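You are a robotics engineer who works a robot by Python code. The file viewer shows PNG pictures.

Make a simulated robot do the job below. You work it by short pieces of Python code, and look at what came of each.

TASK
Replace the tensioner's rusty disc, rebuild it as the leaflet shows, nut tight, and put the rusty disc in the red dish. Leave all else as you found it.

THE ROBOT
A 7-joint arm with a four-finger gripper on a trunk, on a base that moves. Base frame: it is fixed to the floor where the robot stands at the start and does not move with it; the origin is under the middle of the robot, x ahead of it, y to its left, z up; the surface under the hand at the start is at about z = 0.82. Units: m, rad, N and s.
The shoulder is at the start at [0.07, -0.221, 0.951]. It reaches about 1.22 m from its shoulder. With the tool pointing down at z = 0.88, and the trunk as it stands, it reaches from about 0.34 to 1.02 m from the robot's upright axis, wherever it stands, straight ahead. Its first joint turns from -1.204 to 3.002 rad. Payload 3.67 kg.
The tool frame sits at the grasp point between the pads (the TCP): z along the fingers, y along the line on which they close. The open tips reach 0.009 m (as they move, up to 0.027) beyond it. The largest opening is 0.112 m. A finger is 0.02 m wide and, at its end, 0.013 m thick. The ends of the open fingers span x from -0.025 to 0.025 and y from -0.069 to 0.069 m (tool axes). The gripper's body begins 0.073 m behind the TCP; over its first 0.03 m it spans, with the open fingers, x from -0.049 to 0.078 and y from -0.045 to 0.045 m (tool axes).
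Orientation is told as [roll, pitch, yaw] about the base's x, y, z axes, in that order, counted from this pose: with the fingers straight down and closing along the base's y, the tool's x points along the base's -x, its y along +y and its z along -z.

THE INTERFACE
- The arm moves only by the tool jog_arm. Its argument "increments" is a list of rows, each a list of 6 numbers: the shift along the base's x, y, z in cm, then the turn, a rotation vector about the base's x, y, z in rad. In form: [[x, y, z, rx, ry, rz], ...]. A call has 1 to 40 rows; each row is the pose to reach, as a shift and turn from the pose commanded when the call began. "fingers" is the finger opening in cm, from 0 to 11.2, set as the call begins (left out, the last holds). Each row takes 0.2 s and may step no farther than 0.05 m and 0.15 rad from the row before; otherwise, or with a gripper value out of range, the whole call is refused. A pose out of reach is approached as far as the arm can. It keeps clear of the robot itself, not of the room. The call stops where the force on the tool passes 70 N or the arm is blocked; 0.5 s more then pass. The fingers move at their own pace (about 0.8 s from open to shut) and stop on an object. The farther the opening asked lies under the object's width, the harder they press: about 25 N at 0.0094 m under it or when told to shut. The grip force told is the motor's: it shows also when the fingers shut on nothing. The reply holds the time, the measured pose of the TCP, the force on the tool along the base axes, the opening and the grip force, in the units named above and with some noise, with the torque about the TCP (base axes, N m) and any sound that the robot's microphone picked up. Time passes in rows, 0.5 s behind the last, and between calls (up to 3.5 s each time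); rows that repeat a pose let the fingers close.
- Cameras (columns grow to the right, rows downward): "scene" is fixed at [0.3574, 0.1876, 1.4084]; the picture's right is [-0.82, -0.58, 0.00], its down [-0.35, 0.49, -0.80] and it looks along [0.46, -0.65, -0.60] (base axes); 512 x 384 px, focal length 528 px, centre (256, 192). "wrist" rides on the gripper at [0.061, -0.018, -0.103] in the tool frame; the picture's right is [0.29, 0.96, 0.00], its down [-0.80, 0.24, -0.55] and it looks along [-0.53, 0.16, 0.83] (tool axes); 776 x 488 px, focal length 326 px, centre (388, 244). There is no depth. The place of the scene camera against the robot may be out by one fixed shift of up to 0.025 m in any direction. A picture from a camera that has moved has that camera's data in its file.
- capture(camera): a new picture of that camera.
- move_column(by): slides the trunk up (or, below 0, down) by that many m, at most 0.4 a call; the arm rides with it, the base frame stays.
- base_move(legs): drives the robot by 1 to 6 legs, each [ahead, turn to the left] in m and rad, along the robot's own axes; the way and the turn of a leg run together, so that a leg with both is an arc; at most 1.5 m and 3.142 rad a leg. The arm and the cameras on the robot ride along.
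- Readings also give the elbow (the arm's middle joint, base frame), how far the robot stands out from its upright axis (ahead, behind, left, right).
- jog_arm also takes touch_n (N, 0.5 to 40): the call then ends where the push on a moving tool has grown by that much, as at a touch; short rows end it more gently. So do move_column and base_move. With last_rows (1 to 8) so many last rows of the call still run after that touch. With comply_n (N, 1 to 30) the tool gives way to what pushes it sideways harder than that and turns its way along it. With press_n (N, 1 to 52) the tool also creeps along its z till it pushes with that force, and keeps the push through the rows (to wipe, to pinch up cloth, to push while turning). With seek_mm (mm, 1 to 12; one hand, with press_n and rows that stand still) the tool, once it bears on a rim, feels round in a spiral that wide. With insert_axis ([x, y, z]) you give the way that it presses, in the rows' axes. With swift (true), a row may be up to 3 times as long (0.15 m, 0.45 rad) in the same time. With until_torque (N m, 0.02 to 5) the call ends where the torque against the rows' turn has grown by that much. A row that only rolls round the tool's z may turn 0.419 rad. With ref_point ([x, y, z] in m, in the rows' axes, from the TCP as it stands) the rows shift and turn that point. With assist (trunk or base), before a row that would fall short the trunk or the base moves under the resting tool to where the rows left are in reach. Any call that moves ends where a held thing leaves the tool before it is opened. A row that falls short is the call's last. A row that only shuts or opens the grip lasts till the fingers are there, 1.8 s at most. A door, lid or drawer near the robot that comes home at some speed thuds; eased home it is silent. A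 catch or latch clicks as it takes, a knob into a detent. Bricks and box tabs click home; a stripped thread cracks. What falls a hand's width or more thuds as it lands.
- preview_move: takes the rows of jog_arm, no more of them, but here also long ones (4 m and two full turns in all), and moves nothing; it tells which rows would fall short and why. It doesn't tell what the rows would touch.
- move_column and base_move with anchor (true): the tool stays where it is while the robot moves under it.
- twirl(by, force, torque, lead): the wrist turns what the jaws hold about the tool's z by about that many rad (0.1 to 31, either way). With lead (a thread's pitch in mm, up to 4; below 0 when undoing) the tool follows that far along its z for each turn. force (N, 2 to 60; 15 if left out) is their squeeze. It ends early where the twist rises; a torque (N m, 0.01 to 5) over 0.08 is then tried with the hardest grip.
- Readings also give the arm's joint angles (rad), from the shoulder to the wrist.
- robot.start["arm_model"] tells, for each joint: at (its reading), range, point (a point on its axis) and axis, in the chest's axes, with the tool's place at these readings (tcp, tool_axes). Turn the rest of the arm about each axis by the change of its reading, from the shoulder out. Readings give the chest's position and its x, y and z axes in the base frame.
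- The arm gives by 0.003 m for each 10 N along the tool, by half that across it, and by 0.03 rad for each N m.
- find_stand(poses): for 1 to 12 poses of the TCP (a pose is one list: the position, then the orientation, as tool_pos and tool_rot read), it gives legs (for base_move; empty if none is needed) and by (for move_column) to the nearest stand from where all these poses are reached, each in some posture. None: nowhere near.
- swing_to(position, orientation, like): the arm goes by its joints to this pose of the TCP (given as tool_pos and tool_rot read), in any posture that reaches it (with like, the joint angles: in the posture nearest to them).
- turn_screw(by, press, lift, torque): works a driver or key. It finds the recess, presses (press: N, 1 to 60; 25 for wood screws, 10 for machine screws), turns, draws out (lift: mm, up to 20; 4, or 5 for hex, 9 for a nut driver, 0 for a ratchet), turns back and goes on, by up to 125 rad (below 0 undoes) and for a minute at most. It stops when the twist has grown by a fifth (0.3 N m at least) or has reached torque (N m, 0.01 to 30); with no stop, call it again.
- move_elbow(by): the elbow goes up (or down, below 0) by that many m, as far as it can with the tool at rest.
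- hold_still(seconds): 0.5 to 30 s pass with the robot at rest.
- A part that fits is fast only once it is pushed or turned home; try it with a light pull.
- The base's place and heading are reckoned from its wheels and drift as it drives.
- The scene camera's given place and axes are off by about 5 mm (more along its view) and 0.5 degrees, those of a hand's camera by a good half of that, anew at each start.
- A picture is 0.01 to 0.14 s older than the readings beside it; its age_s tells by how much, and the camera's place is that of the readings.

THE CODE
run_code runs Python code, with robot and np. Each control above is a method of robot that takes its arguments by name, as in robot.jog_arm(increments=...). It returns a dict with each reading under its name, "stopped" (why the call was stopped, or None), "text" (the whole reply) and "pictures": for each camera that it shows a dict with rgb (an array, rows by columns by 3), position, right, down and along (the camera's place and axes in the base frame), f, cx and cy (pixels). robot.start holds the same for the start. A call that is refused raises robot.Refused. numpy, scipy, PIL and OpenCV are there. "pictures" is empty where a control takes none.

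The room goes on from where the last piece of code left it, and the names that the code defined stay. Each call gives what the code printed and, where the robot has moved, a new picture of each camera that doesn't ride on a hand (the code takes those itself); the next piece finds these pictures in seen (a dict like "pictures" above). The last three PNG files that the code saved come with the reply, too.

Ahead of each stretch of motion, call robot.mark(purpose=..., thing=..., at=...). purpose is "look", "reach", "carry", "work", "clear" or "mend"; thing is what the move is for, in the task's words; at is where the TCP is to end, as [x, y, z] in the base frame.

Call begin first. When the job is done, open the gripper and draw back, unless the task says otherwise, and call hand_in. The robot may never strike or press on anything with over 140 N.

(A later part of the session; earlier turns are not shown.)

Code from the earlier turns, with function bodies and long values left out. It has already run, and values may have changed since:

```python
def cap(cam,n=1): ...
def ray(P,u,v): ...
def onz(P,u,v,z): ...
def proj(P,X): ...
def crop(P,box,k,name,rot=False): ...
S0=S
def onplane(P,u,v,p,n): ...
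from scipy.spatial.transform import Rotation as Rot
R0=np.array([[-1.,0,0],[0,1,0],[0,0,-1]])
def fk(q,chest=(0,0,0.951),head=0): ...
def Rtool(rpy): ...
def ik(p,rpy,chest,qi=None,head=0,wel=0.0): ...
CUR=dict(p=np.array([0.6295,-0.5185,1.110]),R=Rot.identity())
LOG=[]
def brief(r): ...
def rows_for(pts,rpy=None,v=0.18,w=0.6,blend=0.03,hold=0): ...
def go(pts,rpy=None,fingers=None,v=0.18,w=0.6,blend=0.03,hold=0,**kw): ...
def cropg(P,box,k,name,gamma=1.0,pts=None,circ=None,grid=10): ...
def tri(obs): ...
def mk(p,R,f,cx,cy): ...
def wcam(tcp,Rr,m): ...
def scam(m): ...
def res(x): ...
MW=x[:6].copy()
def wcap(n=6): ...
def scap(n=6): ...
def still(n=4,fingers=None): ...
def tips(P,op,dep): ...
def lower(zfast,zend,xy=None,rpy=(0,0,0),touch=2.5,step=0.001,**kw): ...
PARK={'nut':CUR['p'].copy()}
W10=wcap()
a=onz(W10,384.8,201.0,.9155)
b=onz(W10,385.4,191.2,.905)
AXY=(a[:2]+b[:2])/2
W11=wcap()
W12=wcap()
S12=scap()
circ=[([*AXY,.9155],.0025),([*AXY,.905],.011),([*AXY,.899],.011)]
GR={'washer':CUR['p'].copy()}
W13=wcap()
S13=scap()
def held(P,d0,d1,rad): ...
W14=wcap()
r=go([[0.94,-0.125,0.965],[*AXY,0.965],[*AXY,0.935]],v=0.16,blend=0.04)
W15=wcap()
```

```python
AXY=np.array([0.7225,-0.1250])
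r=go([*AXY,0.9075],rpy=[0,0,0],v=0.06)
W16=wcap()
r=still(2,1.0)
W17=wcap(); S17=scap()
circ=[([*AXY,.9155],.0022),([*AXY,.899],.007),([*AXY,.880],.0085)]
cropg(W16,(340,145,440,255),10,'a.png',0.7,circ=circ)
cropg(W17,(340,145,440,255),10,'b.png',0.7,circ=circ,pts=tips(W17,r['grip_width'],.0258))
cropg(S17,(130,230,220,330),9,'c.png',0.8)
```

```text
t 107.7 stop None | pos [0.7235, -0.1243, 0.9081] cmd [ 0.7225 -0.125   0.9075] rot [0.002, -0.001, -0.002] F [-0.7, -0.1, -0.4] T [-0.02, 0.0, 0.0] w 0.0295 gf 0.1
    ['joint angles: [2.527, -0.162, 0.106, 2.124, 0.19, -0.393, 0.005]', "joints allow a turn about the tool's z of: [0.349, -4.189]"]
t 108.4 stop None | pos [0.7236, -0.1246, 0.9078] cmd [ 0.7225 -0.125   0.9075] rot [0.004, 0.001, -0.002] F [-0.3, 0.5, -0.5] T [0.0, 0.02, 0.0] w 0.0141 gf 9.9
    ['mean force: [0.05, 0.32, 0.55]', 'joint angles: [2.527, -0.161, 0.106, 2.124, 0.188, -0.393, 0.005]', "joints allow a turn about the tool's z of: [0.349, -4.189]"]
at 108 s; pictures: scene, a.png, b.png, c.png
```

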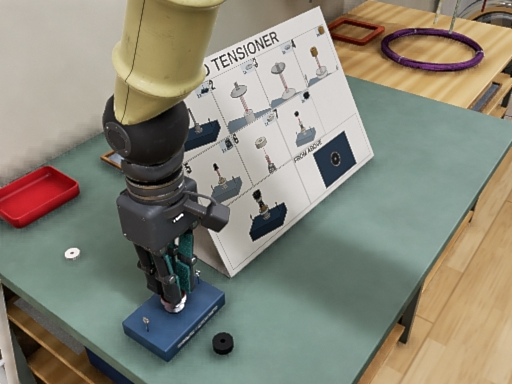

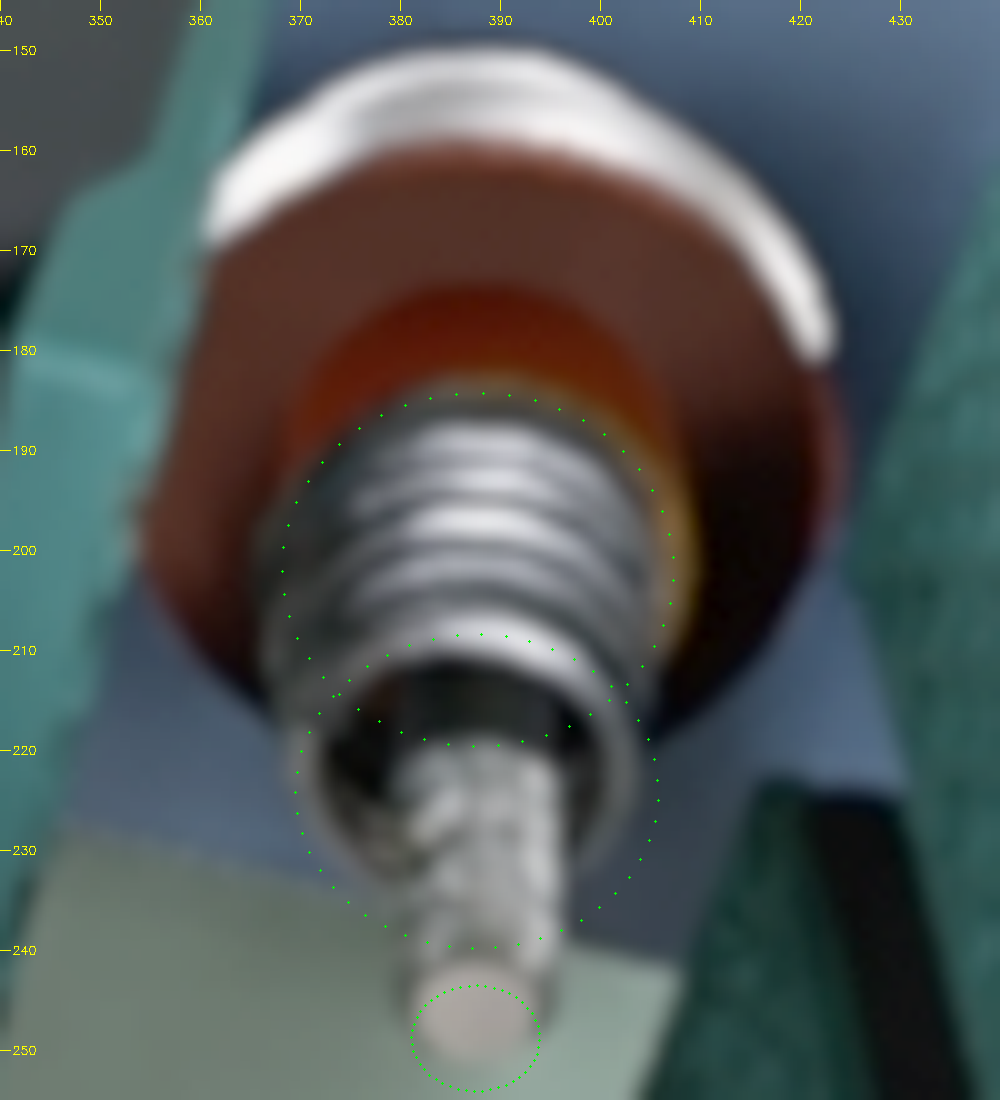

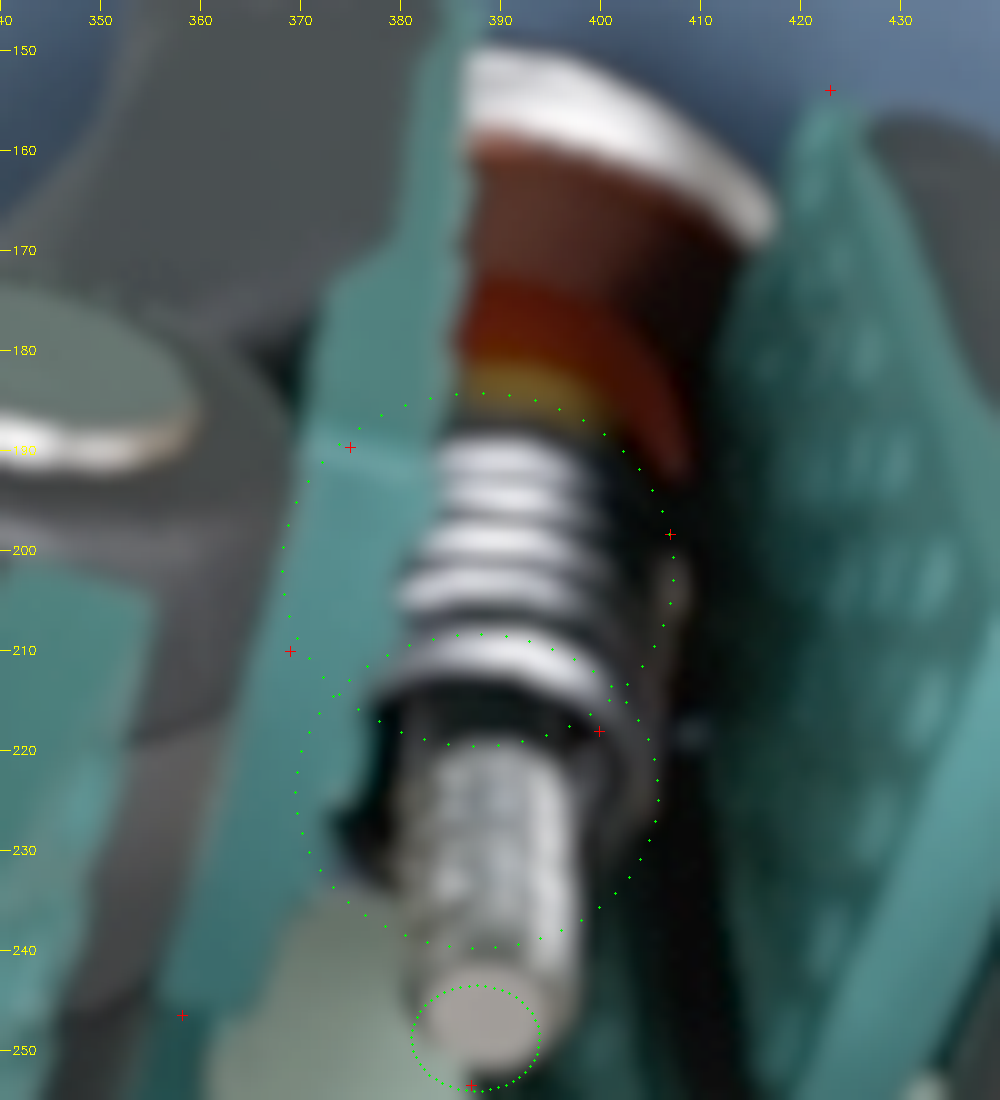

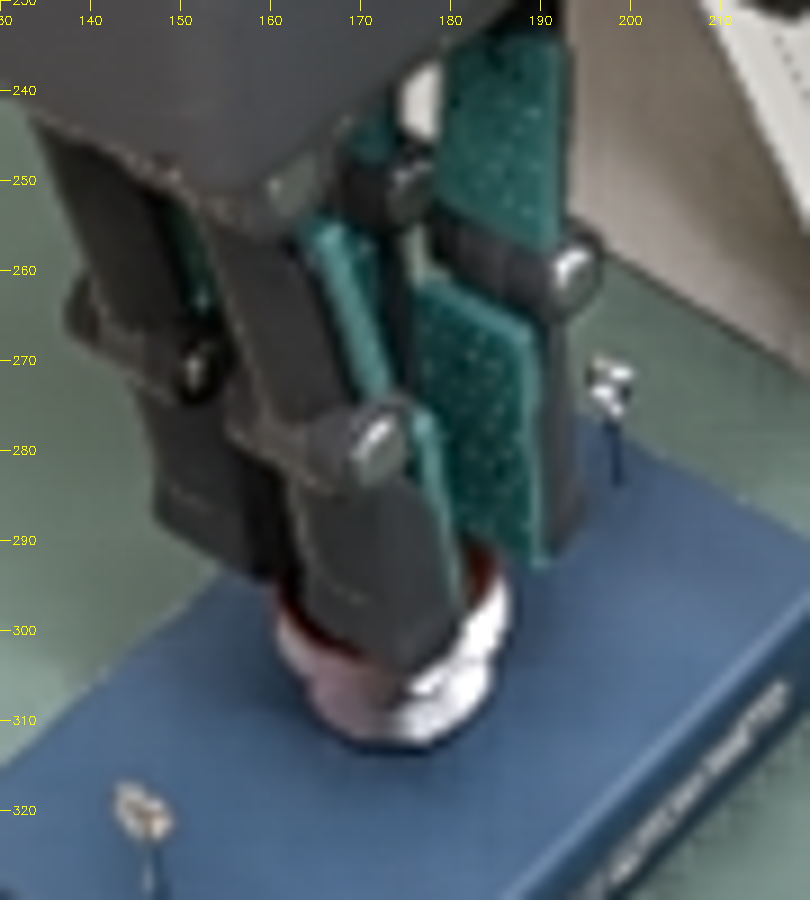

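```python
GR['spring']=CUR['p'].copy()
robot.mark(purpose='carry',thing="spring",at=[0.893,-0.125,0.849])
r=go([[*AXY,0.98],[0.893,-0.125,0.965],[0.893,-0.125,0.868]],v=0.11,blend=0.025)
W18=wcap(); S18=scap()
cropg(W18,(340,145,440,255),10,'b.png',0.7,circ=[(W18['tcp']-[0,0,.0085],.007),(W18['tcp']-[0,0,.0275],.0085)])
cropg(S18,(145,252,200,320),16,'a.png',0.8,circ=[([.7223,-.1245,.880],.009),([.7223,-.1245,.868],.009),([.7223,-.1245,.872],.016)])
```

```text
t 112.4 stop None | pos [0.8918, -0.1253, 0.8674] cmd [ 0.893 -0.125  0.868] rot [0.004, -0.001, -0.002] F [-0.3, -0.1, -0.6] T [-0.01, 0.01, 0.01] w 0.0141 gf 9.4
    ['joint angles: [2.279, -0.176, 0.016, 1.681, 0.187, -0.597, -0.01]', "joints allow a turn about the tool's z of: [0.698, -3.84]"]
at 112 s; pictures: scene, b.png, a.png
```

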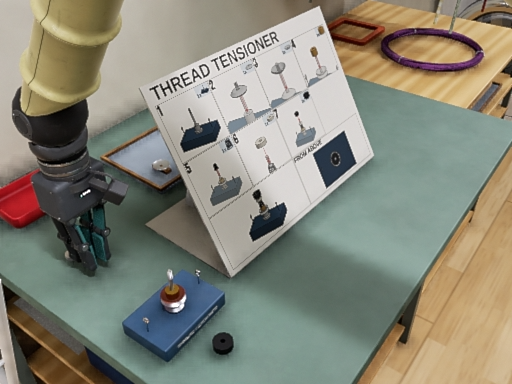

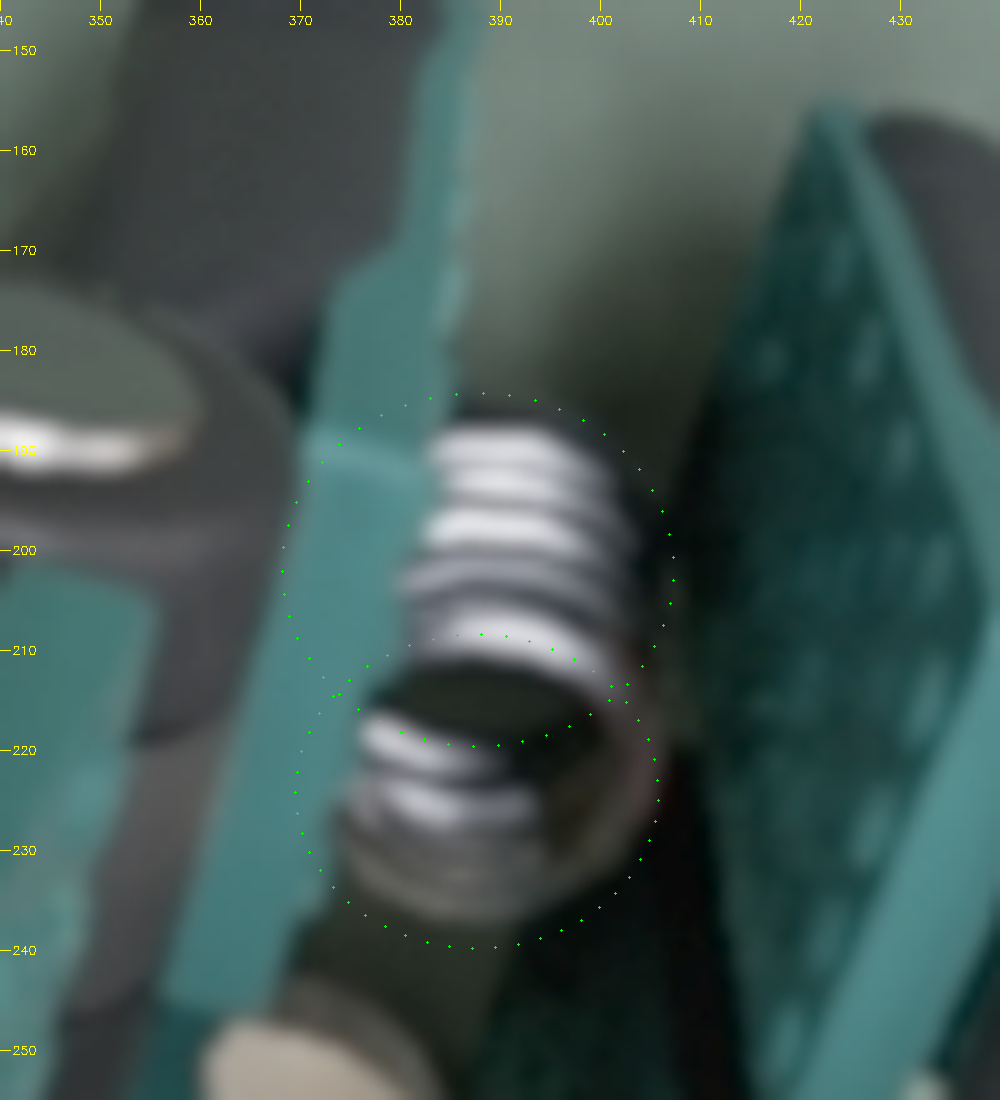

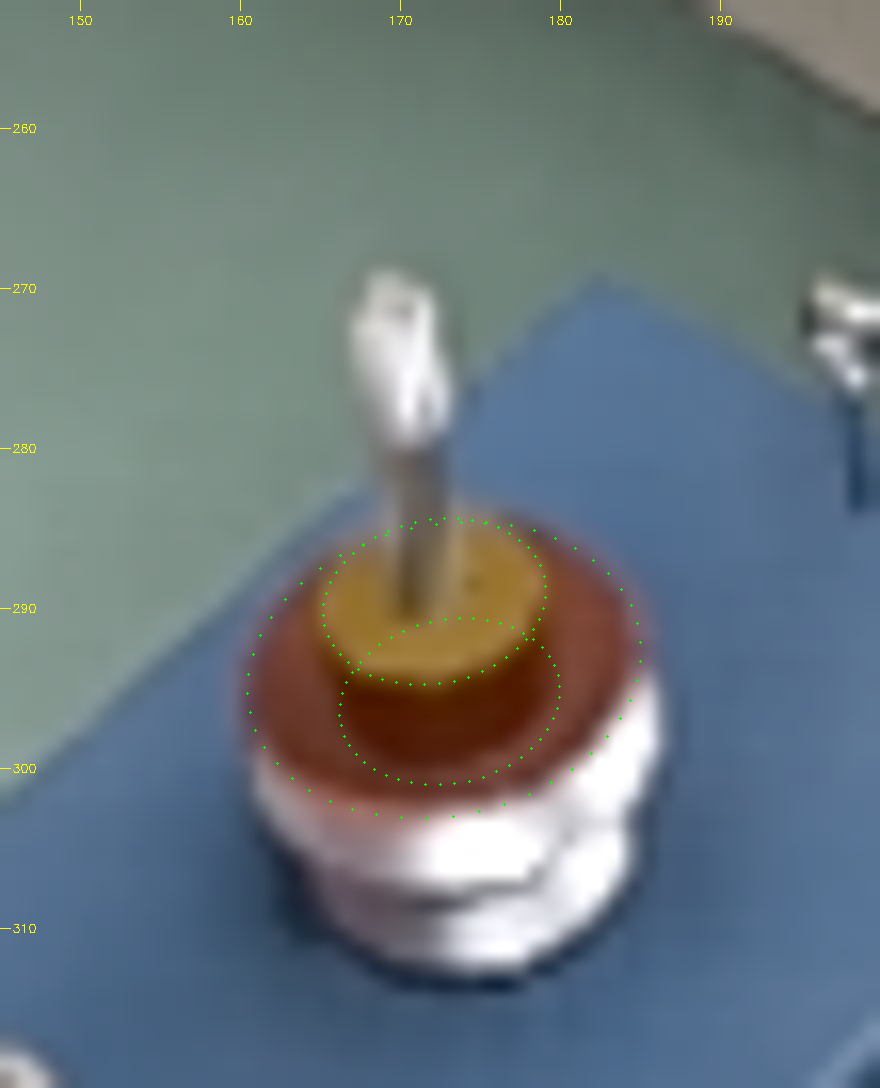

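```python
r=lower(0.853,0.843,touch=2)
PARK['spring']=CUR['p'].copy()
assert r['stopped']
robot.mark(purpose='clear',thing="spring",at=[0.893,-0.125,0.9])
r=still(1,2.8)
W19=wcap()
robot.mark(purpose='reach',thing="brass spacer",at=[*AXY.round(4).tolist(),0.899])
CUR['R']=Rot.from_euler('xyz',[0.002,0,0])
r=go([[0.893,-0.125,0.968],[*AXY,0.968],[*AXY,0.915]],rpy=[0,0,0],v=0.15,blend=0.04)
W20=wcap(); S20=scap()
cropg(W19,(340,135,440,245),8,'a.png',0.7,circ=[(W19['tcp']-[0,0,.0095],.007),(W19['tcp']-[0,0,.0275],.0085)])
cropg(W20,(340,140,440,250),10,'b.png',0.7,circ=[([*AXY,.915],.0022),([*AXY,.880],.009),([*AXY,.872],.016)])
```

```text
t 114.9 stop stopped in row 10: the force on the tool changed by as much as was asked; the commanded pose now lies on the row's line, as far along as the tool got | pos [0.8928, -0.1243, 0.8465] cmd [ 0.893  -0.125   0.8465] rot [0.004, -0.001, -0.002] F [0.2, 0.7, 1.7] T [0.01, 0.01, 0.0] w 0.0141 gf 9.4
    ['joint angles: [2.246, -0.176, 0.014, 1.672, 0.187, -0.572, -0.01]', "joints allow a turn about the tool's z of: [0.698, -4.014]", "stopped in row 10: the force on the tool changed by as much as was asked; the commanded pose now lies on the row's line, as far along as the tool got"]
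t 115.4 stop None | pos [0.8921, -0.1245, 0.8481] cmd [ 0.893  -0.125   0.8465] rot [0.004, 0.001, -0.002] F [-1.0, 1.4, 1.3] T [0.0, 0.03, -0.02] w 0.0279 gf 0.1
    ['mean force: [0.15, 0.75, 1.53]', 'joint angles: [2.248, -0.176, 0.016, 1.672, 0.187, -0.574, -0.009]', "joints allow a turn about the tool's z of: [0.698, -4.014]"]
t 118.4 stop None | pos [0.7224, -0.1253, 0.9154] cmd [ 0.7225 -0.125   0.915 ] rot [-0.001, 0.002, 0.001] F [0.9, 0.8, 0.3] T [-0.02, 0.02, 0.03] w 0.0279 gf 0.1
    ['joint angles: [2.545, -0.171, 0.103, 2.122, 0.201, -0.414, -0.002]', "joints allow a turn about the tool's z of: [0.349, -4.189]"]
at 118 s; pictures: scene, a.png, b.png
```

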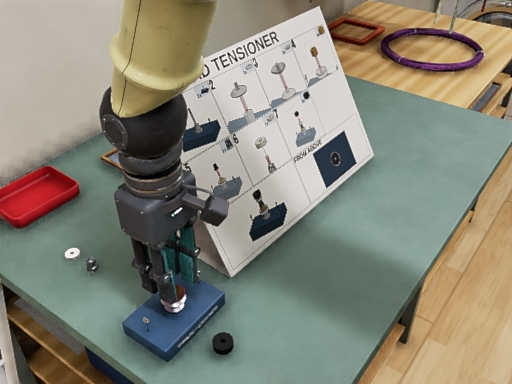

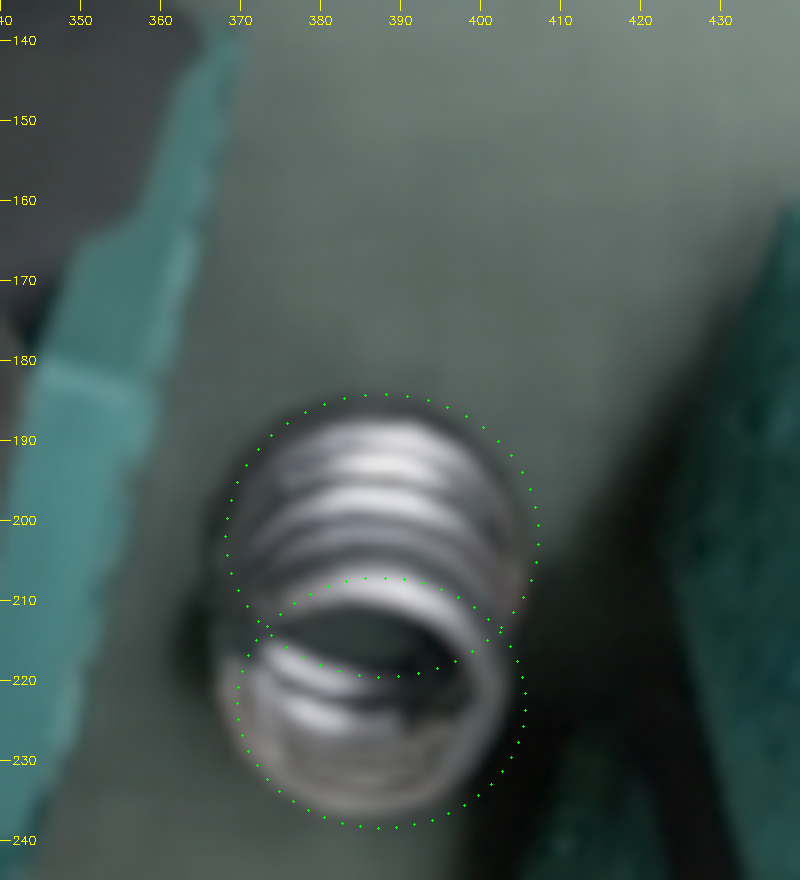

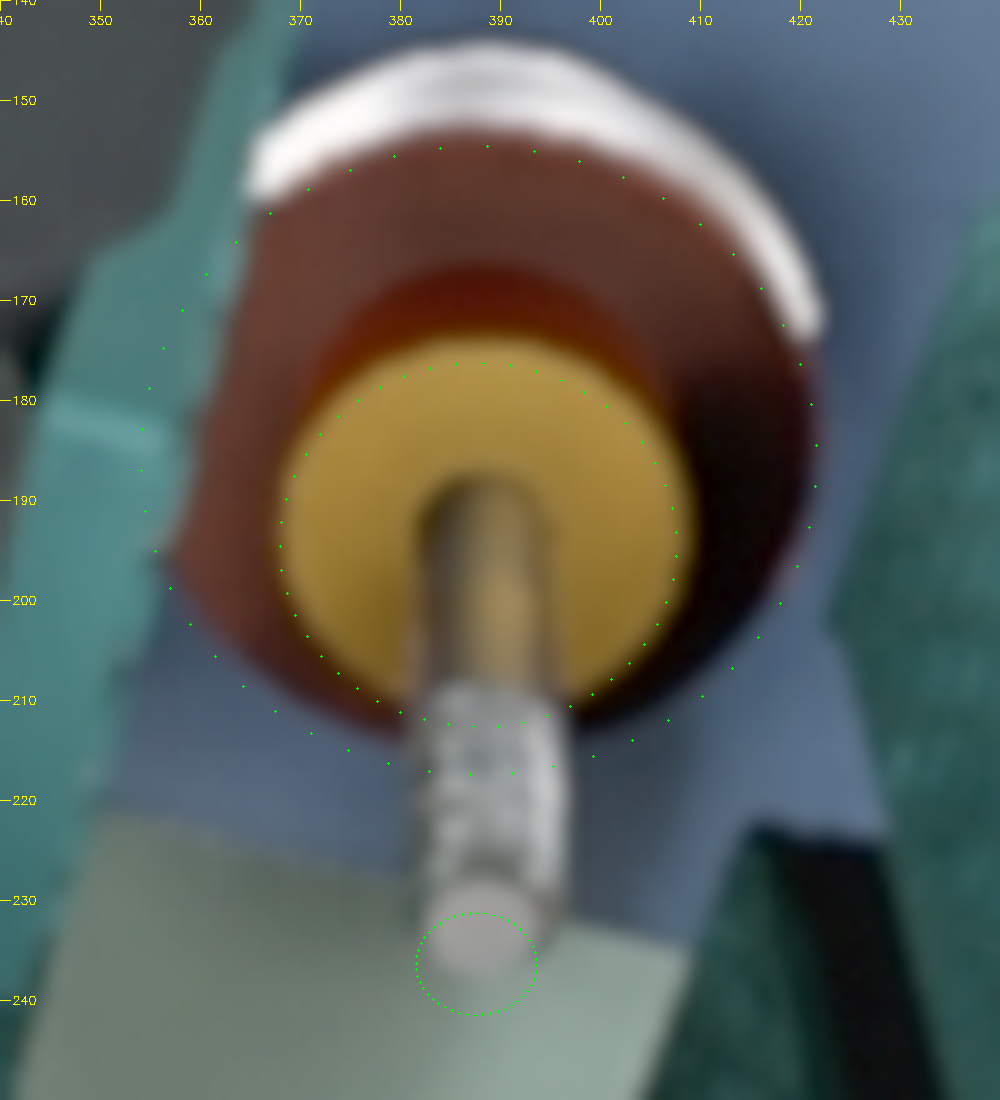

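```python
CH=np.array([0.1092,-0.001,1.161])
for p,r_ in LOG:
    x,R,_=fk(np.array(r_['joint angles']),CH)
    print(r_['t'],p.round(4),'fk-cmd',((x-p)*1000).round(1),'read-cmd',((np.array(r_['tool_pos'])-p)*1000).round(1),(Rot.from_matrix(R@R0.T).as_rotvec()*1000).round(1),r_['trunk travel left (down, up)'])
cropg(W20,(200,20,600,300),4,'a.png',0.7)
```

```text
8.3 [ 0.66  -0.145  0.985] fk-cmd [-0.4 -0.1  0.6] read-cmd [0.1 1.3 0.9] [-2.3  0.1 -0.1] [-0.609, 0.231]
9.8 [ 0.722  -0.1244  0.968 ] fk-cmd [ 0.2 -0.6  0.5] read-cmd [0.7 0.8 0.3] [-0.6  1.9 -2.2] [-0.609, 0.231]
11.1 [ 0.723  -0.1242  0.9345] fk-cmd [-0.6 -0.7  0.5] read-cmd [-0.1 -1.2 -0.3] [-0.6  0.5 -2.2] [-0.609, 0.231]
12.3 [ 0.723  -0.1242  0.9345] fk-cmd [-2.1  0.1 -0.1] read-cmd [-1.   1.4 -0.2] [ 0.1  2.9 -0.9] [-0.609, 0.231]
91.8 [ 0.64   -0.125   0.8516] fk-cmd [-0.9 -0.3 -0.7] read-cmd [0.1 1.2 0. ] [-3.5  7.4 -0.5] [-0.609, 0.231]
92.4 [ 0.64   -0.125   0.8516] fk-cmd [-1.  -0.2 -0.8] read-cmd [-0.2  1.5 -0.8] [-4.3  7.4 -1.9] [-0.609, 0.231]
94.6 [ 0.7215 -0.1245  0.948 ] fk-cmd [-1.8 -0.  -0.2] read-cmd [-1.5  0.6 -1. ] [-3.6  7.9 -2.5] [-0.609, 0.231]
95.4 [ 0.723  -0.1255  0.9262] fk-cmd [-2.2 -0.5 -1. ] read-cmd [-0.8  0.8 -1. ] [ 1.7  0.7 -1.2] [-0.609, 0.231]
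96.2 [ 0.723  -0.1255  0.9262] fk-cmd [-0.9 -0.3  0.5] read-cmd [-1.   0.8  0.8] [ 2.  -1.3 -1. ] [-0.609, 0.231]
99.7 [ 0.94  -0.125  0.87 ] fk-cmd [-0.2  0.5  0. ] read-cmd [-0.4  1.2 -1.3] [ 2.1 -1.6 -1.3] [-0.609, 0.231]
102.6 [ 0.94   -0.125   0.8481] fk-cmd [-0.6 -1.4  0.2] read-cmd [-0.5  0.1  0. ] [ 1.2 -1.9 -2.1] [-0.609, 0.231]
103.2 [ 0.94   -0.125   0.8481] fk-cmd [-0.9 -1.4  0.2] read-cmd [-0.4  0.   0. ] [ 1.2 -0.9 -2.1] [-0.609, 0.231]
106.2 [ 0.723  -0.1255  0.935 ] fk-cmd [-0.5 -0.8  1.6] read-cmd [0.8 0.2 1.4] [ 0.7 -2.3  1. ] [-0.609, 0.231]
107.7 [ 0.7225 -0.125   0.9075] fk-cmd [-0.5 -0.   0.6] read-cmd [1.  0.7 0.6] [ 2.3 -1.1 -0.3] [-0.609, 0.231]
108.4 [ 0.7225 -0.125   0.9075] fk-cmd [-0.5 -0.3  0.7] read-cmd [1.1 0.4 0.3] [ 2.3 -1.1  0.9] [-0.609, 0.231]
112.4 [ 0.893 -0.125  0.868] fk-cmd [-1.7 -0.4  0.1] read-cmd [-1.2 -0.3 -0.6] [ 2.5 -0.  -0.5] [-0.609, 0.231]
114.9 [ 0.893  -0.125   0.8465] fk-cmd [-0.6 -0.8  0.9] read-cmd [-0.2  0.7  0. ] [ 2.  -1.2 -0.9] [-0.608, 0.232]
115.4 [ 0.893  -0.125   0.8465] fk-cmd [-0.7  0.6  2.2] read-cmd [-0.9  0.5  1.6] [ 3.6 -0.9 -0.7] [-0.608, 0.232]
118.4 [ 0.7225 -0.125   0.915 ] fk-cmd [0.4 0.4 2.7] read-cmd [-0.1 -0.3  0.4] [-2.2 -0.5 -0.6] [-0.608, 0.232]
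at 118 s; pictures: a.png
```

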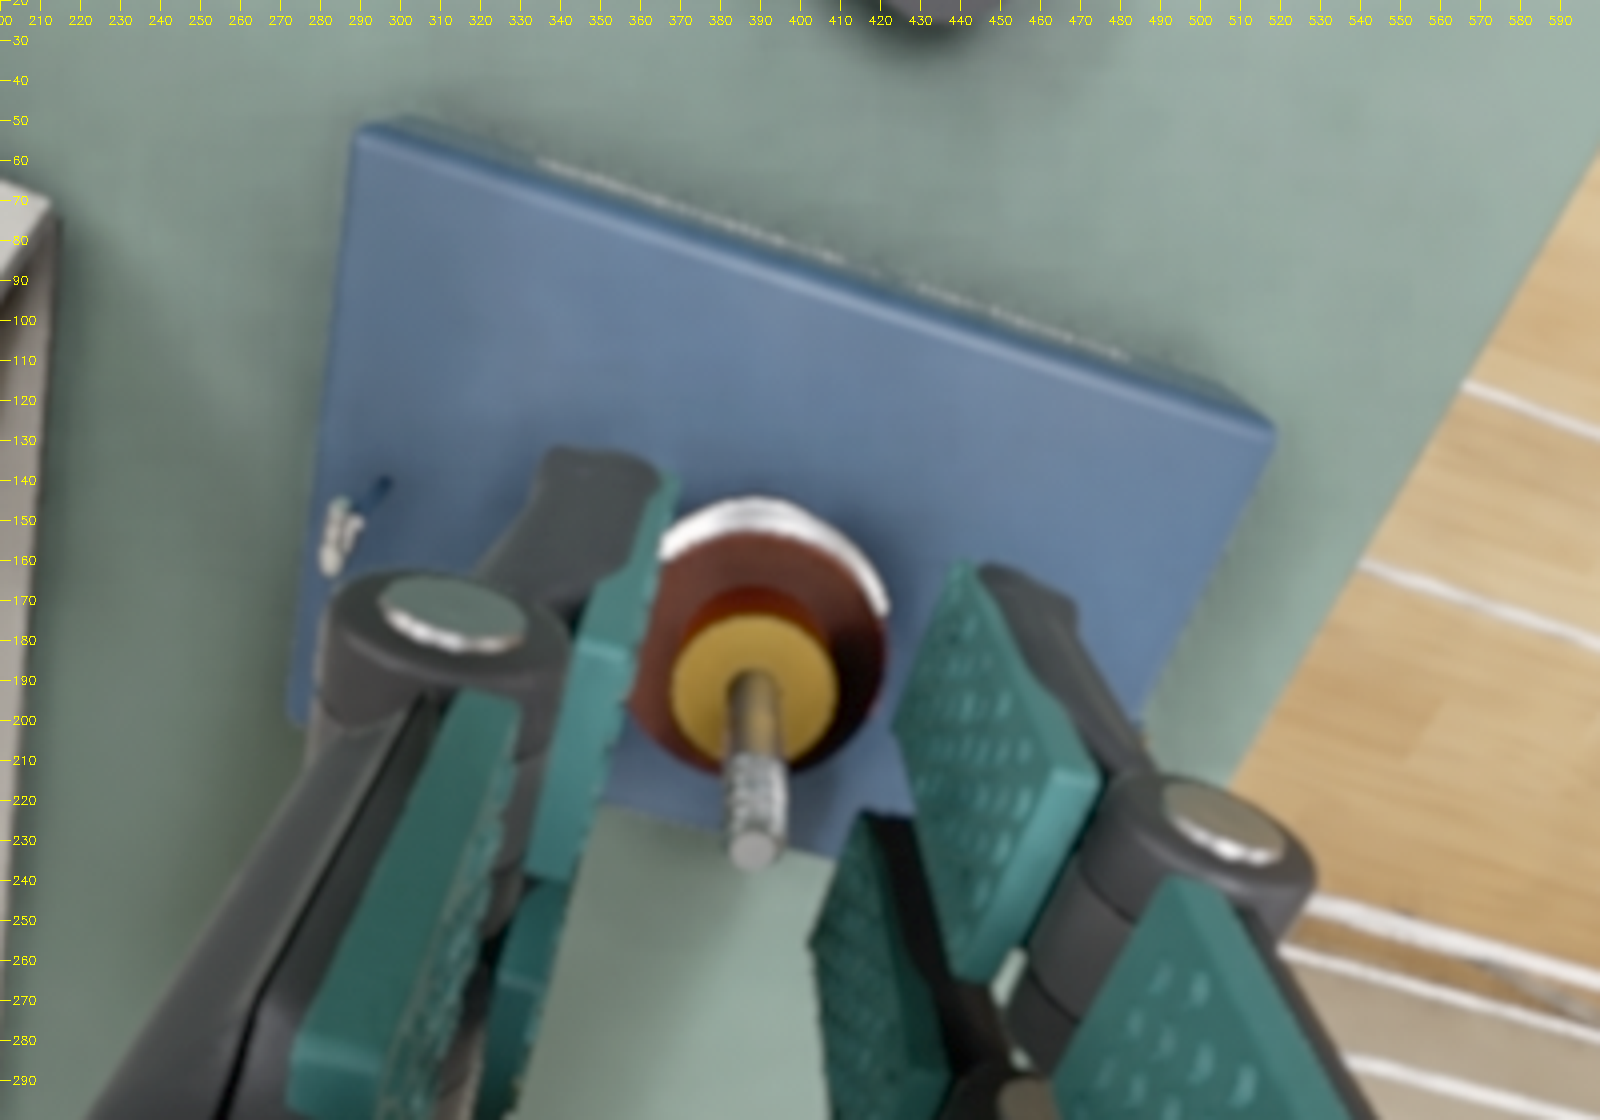

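```python
CUR['p'][2]+=0.0015; PARK['spring'][2]+=0.0015
AXY=np.array([0.7220,-0.1249])
r=go([*AXY,0.8992],v=0.05)
r=still(2,1.15)
W21=wcap(); S21=scap()
cropg(W21,(340,150,440,270),9,'b.png',0.7,circ=[([*AXY,.915],.0022),([*AXY,.880],.009),([*AXY,.872],.016)],pts=tips(W21,r['grip_width'],.0258))
```

```text
t 119.0 stop None | pos [0.7211, -0.1249, 0.9] cmd [ 0.722  -0.1249  0.8992] rot [-0.001, 0.002, 0.001] F [-0.3, 0.3, 0.7] T [0.02, -0.02, 0.03] w 0.0286 gf 0.8
    ['joint angles: [2.515, -0.171, 0.103, 2.124, 0.201, -0.382, -0.003]', "joints allow a turn about the tool's z of: [0.349, -4.189]"]
t 120.2 stop None | pos [0.7212, -0.1251, 0.9004] cmd [ 0.722  -0.1249  0.8992] rot [0.001, 0.0, 0.001] F [0.6, -0.9, 4.1] T [-0.01, -0.04, 0.02] w 0.0142 gf 6.0
    ['mean force: [-0.24, 0.18, 3.76]', 'joint angles: [2.515, -0.169, 0.103, 2.126, 0.201, -0.38, -0.003]', "joints allow a turn about the tool's z of: [0.349, -4.189]"]
at 120 s; pictures: scene, b.png
```

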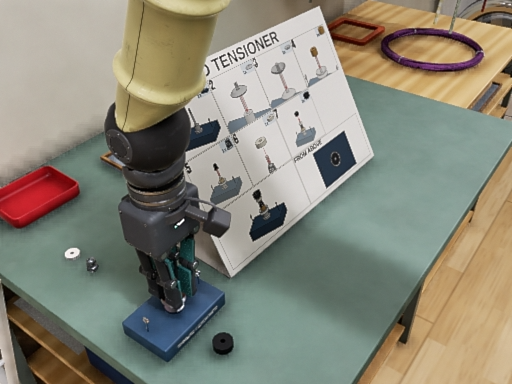

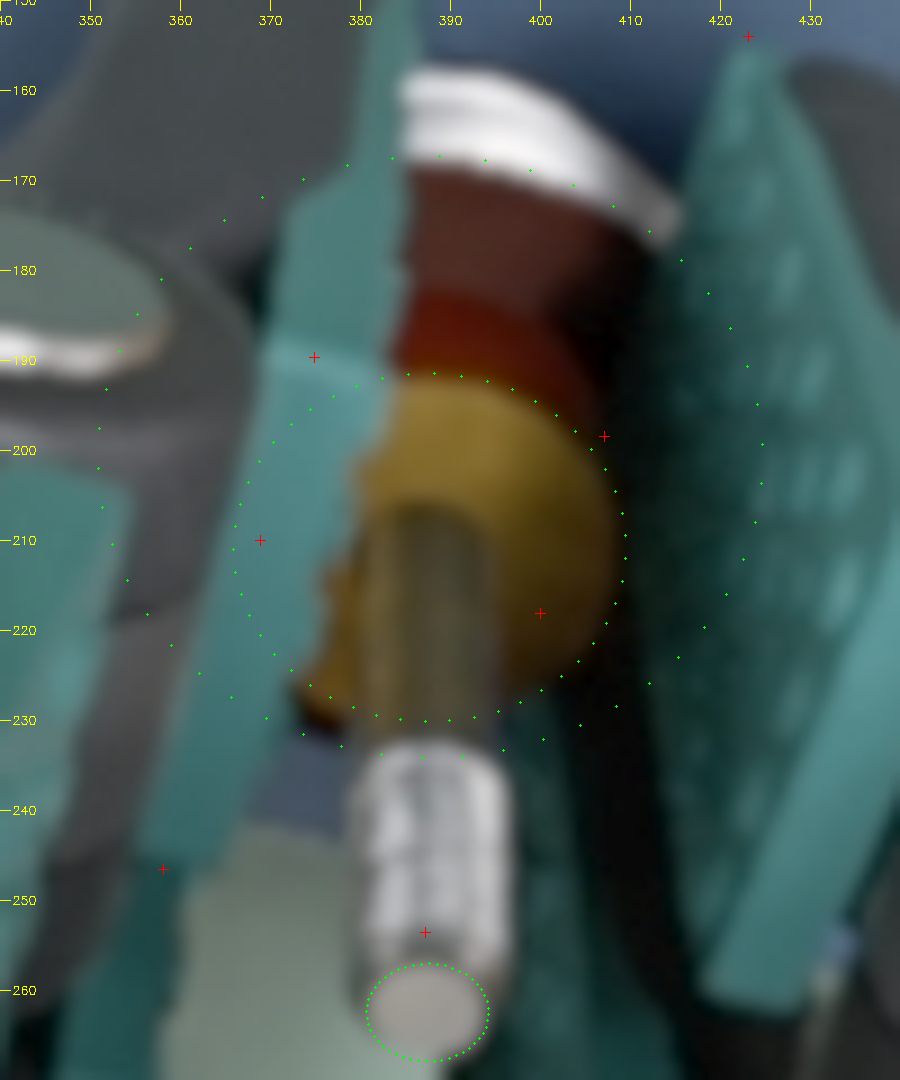

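```python
GR['brass']=np.array([*AXY,0.9003])
def lift_go(zclear,pts,vl=0.05,v=0.15,blend=0.025,rpy=None,**kw):
    # slow straight lift along the stud, flowing into the carry
    p=CUR['p'].copy(); n=int(np.ceil((zclear-p[2])/(vl*0.2))); wt=np.r_[0.5,np.ones(n)]
    rows=[[0,0,float((zclear-p[2])*100*f),0,0,0] for f in np.cumsum(wt)/wt.sum()]
    CUR['p']=np.array([p[0],p[1],zclear]); r2,pe,Rt=rows_for(pts,rpy,v,0.6,blend); CUR['p']=p
    for row in r2: row[2]+=float((zclear-p[2])*100)
    r=robot.jog_arm(increments=rows+r2,**kw)
    if r['stopped']: CUR['p']=np.array(r['tool_pos']); print('** cmd re-read')
    else: CUR['p']=pe.copy(); CUR['R']=Rt
    LOG.append((CUR['p'].copy(),{k:v for k,v in r.items() if k!='pictures'})); brief(r); return r
robot.mark(purpose='carry',thing="brass spacer",at=[0.848,-0.125,0.852])
r=lift_go(0.952,[[*AXY,0.972],[0.848,-0.125,0.965],[0.848,-0.125,0.872]],v=0.13)
W22=wcap(); S22=scap()
cropg(W22,(340,145,440,255),10,'b.png',0.7,circ=held(W22,.0203,.031,.009))
cropg(S22,(145,252,200,320),16,'a.png',0.8,circ=[([.7223,-.1245,.873],.016),([.7223,-.1245,.864],.016)])
```

```text
t 124.2 stop None | pos [0.8474, -0.1251, 0.8713] cmd [ 0.848 -0.125  0.872] rot [-0.001, 0.0, 0.001] F [-0.5, -0.1, -0.5] T [0.01, -0.02, 0.0] w 0.0142 gf 5.5
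    ['joint angles: [2.339, -0.18, 0.037, 1.806, 0.192, -0.531, -0.01]', "joints allow a turn about the tool's z of: [0.524, -4.014]"]
at 124 s; pictures: scene, b.png, a.png
```

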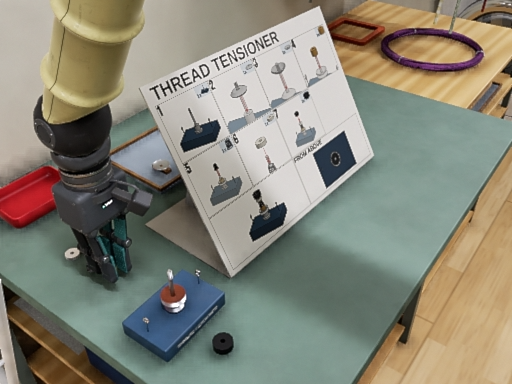

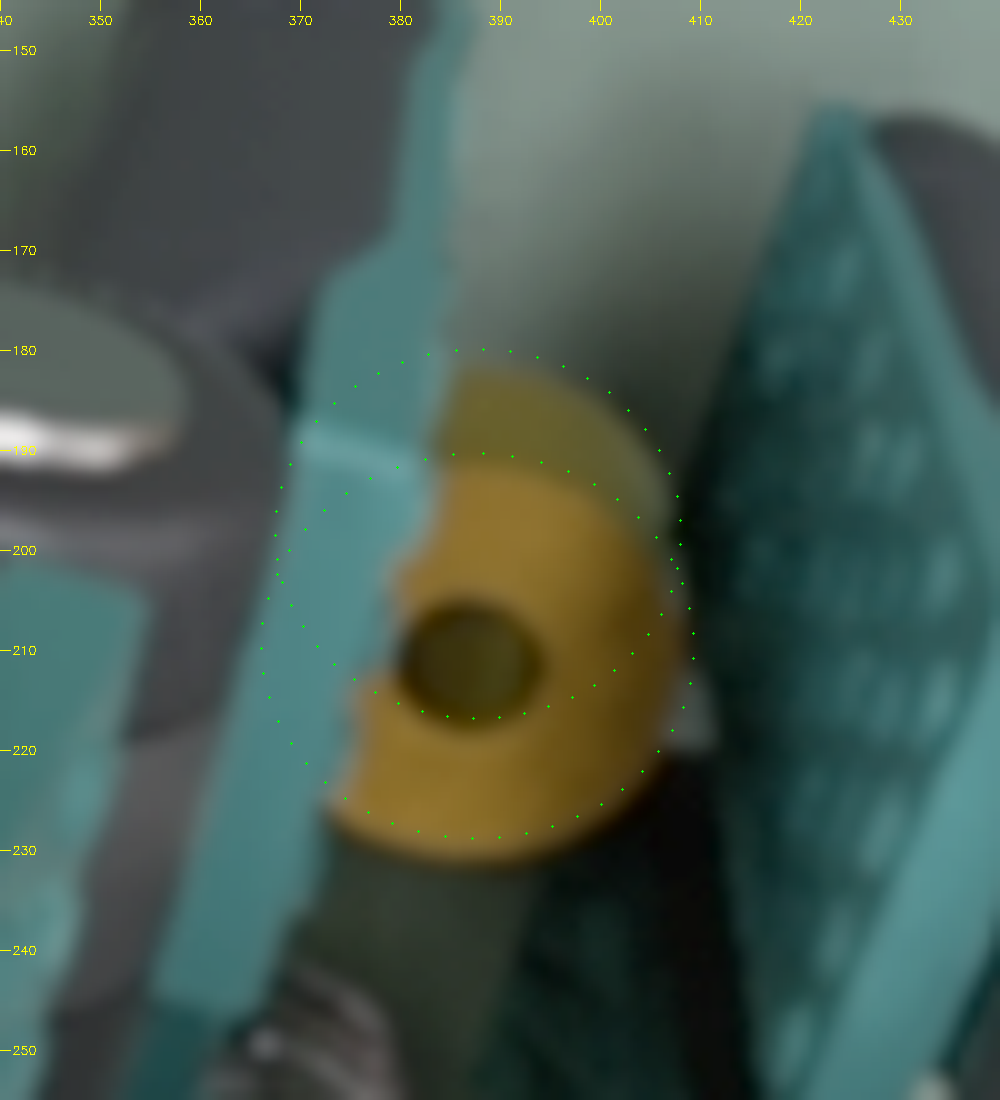

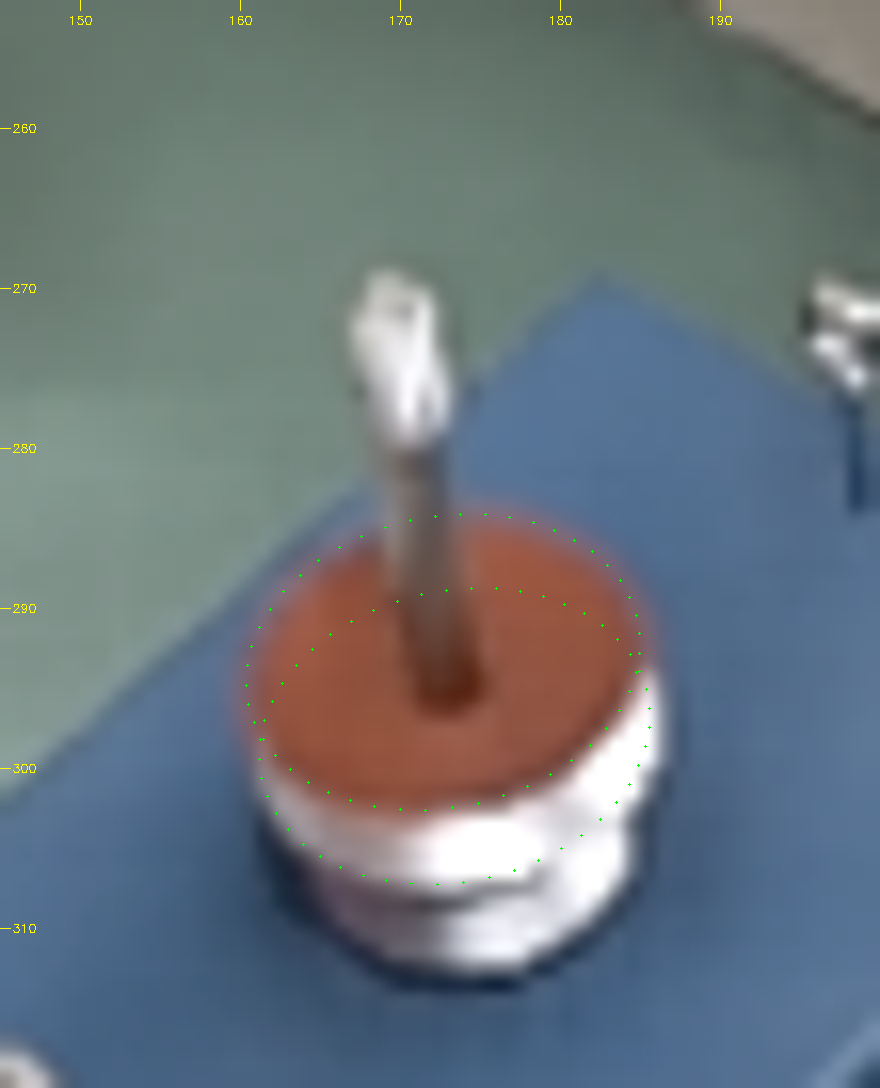

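```python
def resync(k=2):
    d=[]
    for p,r_ in LOG[-k:]:
        x,R,_=fk(np.array(r_['joint angles']),CH)
        d+= [x[2]-0.0004-p[2], r_['tool_pos'][2]-p[2]]
    print('resync',np.round(d,4)); CUR['p'][2]+=np.mean(d)
r=lower(0.855,0.845,touch=2)
assert r['stopped']
robot.mark(purpose='clear',thing="brass spacer",at=[0.848,-0.125,0.9])
r=still(1,4.2); resync()
PARK['brass']=CUR['p'].copy()
W23=wcap()
robot.mark(purpose='reach',thing="rusty disc",at=[*AXY.round(4).tolist(),0.895])
r=go([[0.848,-0.125,0.968],[*AXY,0.968],[*AXY,0.91]],rpy=[0,0,0],v=0.15,blend=0.04)
W24=wcap(); S24=scap()
cropg(W23,(340,145,440,255),8,'a.png',0.7,circ=held(W23,.0195,.030,.009))
cropg(W24,(330,135,450,255),9,'b.png',0.7,circ=[([*AXY,.915],.0022),([*AXY,.873],.016),([*AXY,.864],.016)])
```

```text
t 127.0 stop stopped in row 12: the force on the tool changed by as much as was asked; the commanded pose now lies on the row's line, as far along as the tool got | pos [0.8484, -0.1243, 0.849] cmd [ 0.848 -0.125  0.849] rot [-0.001, 0.0, 0.001] F [0.0, -0.1, 1.0] T [0.0, 0.0, 0.01] w 0.0138 gf 5.4
    ['joint angles: [2.302, -0.178, 0.035, 1.796, 0.19, -0.504, -0.01]', "joints allow a turn about the tool's z of: [0.698, -4.014]", "stopped in row 12: the force on the tool changed by as much as was asked; the commanded pose now lies on the row's line, as far along as the tool got"]
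t 127.7 stop None | pos [0.8486, -0.1245, 0.8487] cmd [ 0.848 -0.125  0.849] rot [-0.001, 0.0, 0.001] F [0.4, -0.2, -0.8] T [0.02, 0.04, 0.04] w 0.0418 gf 0.0
    ['mean force: [-0.03, 0.09, -0.4]', 'joint angles: [2.302, -0.178, 0.035, 1.796, 0.19, -0.504, -0.01]', "joints allow a turn about the tool's z of: [0.698, -4.014]"]
resync [ 0.0016  0.      0.0016 -0.0003]
t 130.4 stop None | pos [0.7221, -0.1255, 0.9103] cmd [ 0.722  -0.1249  0.91  ] rot [-0.001, 0.0, 0.001] F [-0.4, 0.3, -0.7] T [-0.02, -0.02, 0.01] w 0.0418 gf 0.0
    ['joint angles: [2.532, -0.168, 0.103, 2.124, 0.197, -0.4, -0.002]', "joints allow a turn about the tool's z of: [0.349, -4.189]"]
at 130 s; pictures: scene, a.png, b.png
```

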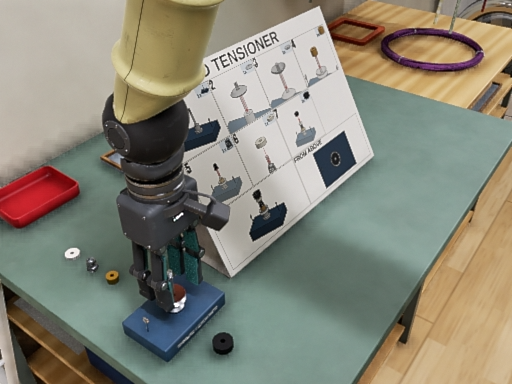

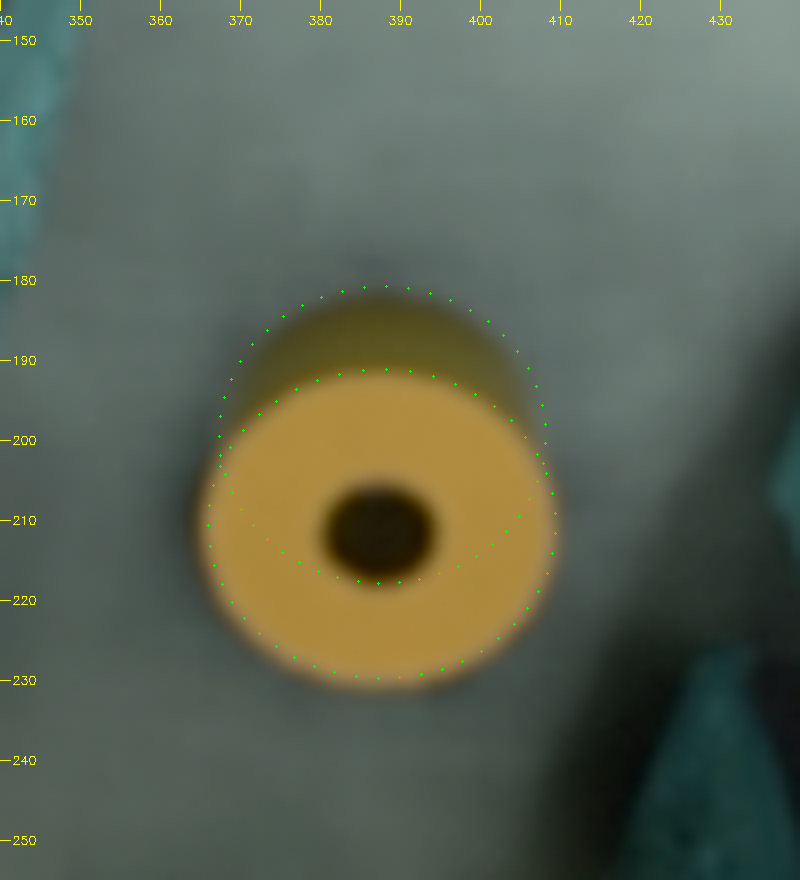

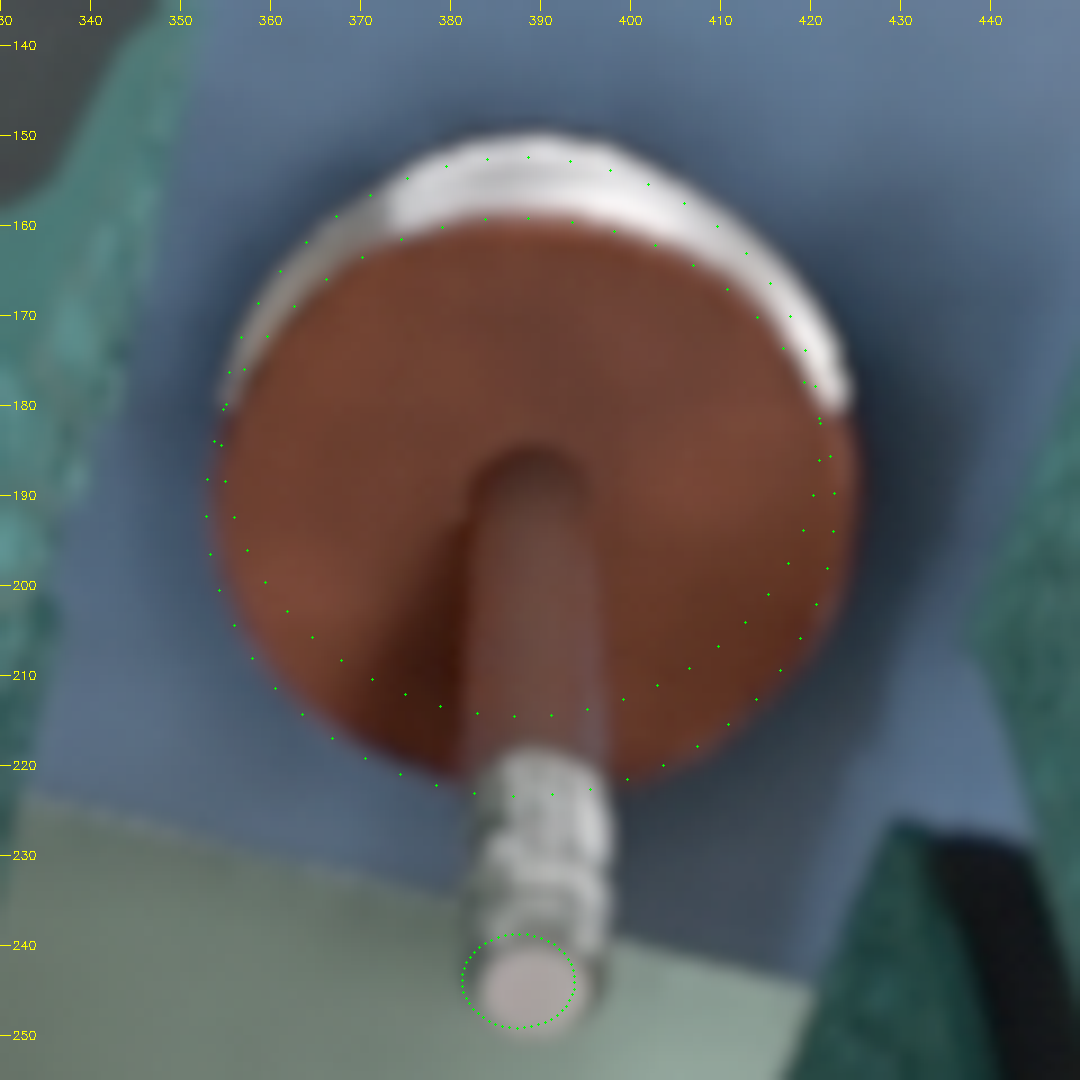

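```python
AXY=np.array([0.7219,-0.1245])
r=go([*AXY,0.8952],v=0.05)
r=still(2,2.6)
W25=wcap(); S25=scap()
cropg(W25,(330,150,450,280),9,'b.png',0.7,circ=[([*AXY,.915],.0022),([*AXY,.873],.016),([*AXY,.864],.016)],pts=tips(W25,r['grip_width'],.0265))
cropg(S25,(130,230,220,330),9,'c.png',0.8)
cropg(S24,(0,110,200,240),7,'a.png',0.8)
for uv in [(47,166),(79,184),(17,221),(0,188)]: print('dish rim',onz(S0,*uv,0.842).round(3))
for z in (0.83,0.84,0.85): print('disc',onz(S0,161,165,z).round(3))
A=onz(S0,231,277,0.823);B=onz(S0,374,155,0.823); e=(B-A)/np.linalg.norm(B-A)
print(A,B,onplane(S0,140,88,A,e),onplane(S0,319.5,6,B,e),onz(S0,145,224.5,0.823))
```

```text
t 131.2 stop None | pos [0.7213, -0.1247, 0.8953] cmd [ 0.7219 -0.1245  0.8952] rot [-0.001, 0.0, 0.001] F [-0.1, -0.7, 0.4] T [0.0, 0.03, 0.03] w 0.0418 gf 0.0
    ['joint angles: [2.506, -0.169, 0.103, 2.124, 0.199, -0.374, -0.002]', "joints allow a turn about the tool's z of: [0.349, -4.189]"]
t 132.4 stop None | pos [0.7215, -0.1251, 0.8948] cmd [ 0.7219 -0.1245  0.8952] rot [-0.001, 0.0, 0.001] F [-0.1, 0.5, 0.2] T [-0.03, 0.02, 0.02] w 0.03 gf 9.0
    ['mean force: [0.19, 0.14, 0.09]', 'joint angles: [2.505, -0.169, 0.103, 2.124, 0.199, -0.374, -0.002]', "joints allow a turn about the tool's z of: [0.349, -4.189]"]
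dish rim [ 1.15  -0.241  0.842]
dish rim [ 1.056 -0.238  0.842]
dish rim [ 1.057 -0.113  0.842]
dish rim [ 1.161 -0.15   0.842]
disc [ 0.991 -0.377  0.83 ]
disc [ 0.979 -0.367  0.84 ]
disc [ 0.968 -0.357  0.85 ]
[ 0.70796043 -0.22810854  0.823     ] [ 0.67706344 -0.65045807  0.823     ] [ 0.8571084  -0.23901946  1.08316446] [ 0.82655733 -0.6613943   1.08428413] [ 0.89799697 -0.24048865  0.823     ]
at 132 s; pictures: scene, b.png, c.png, a.png
```

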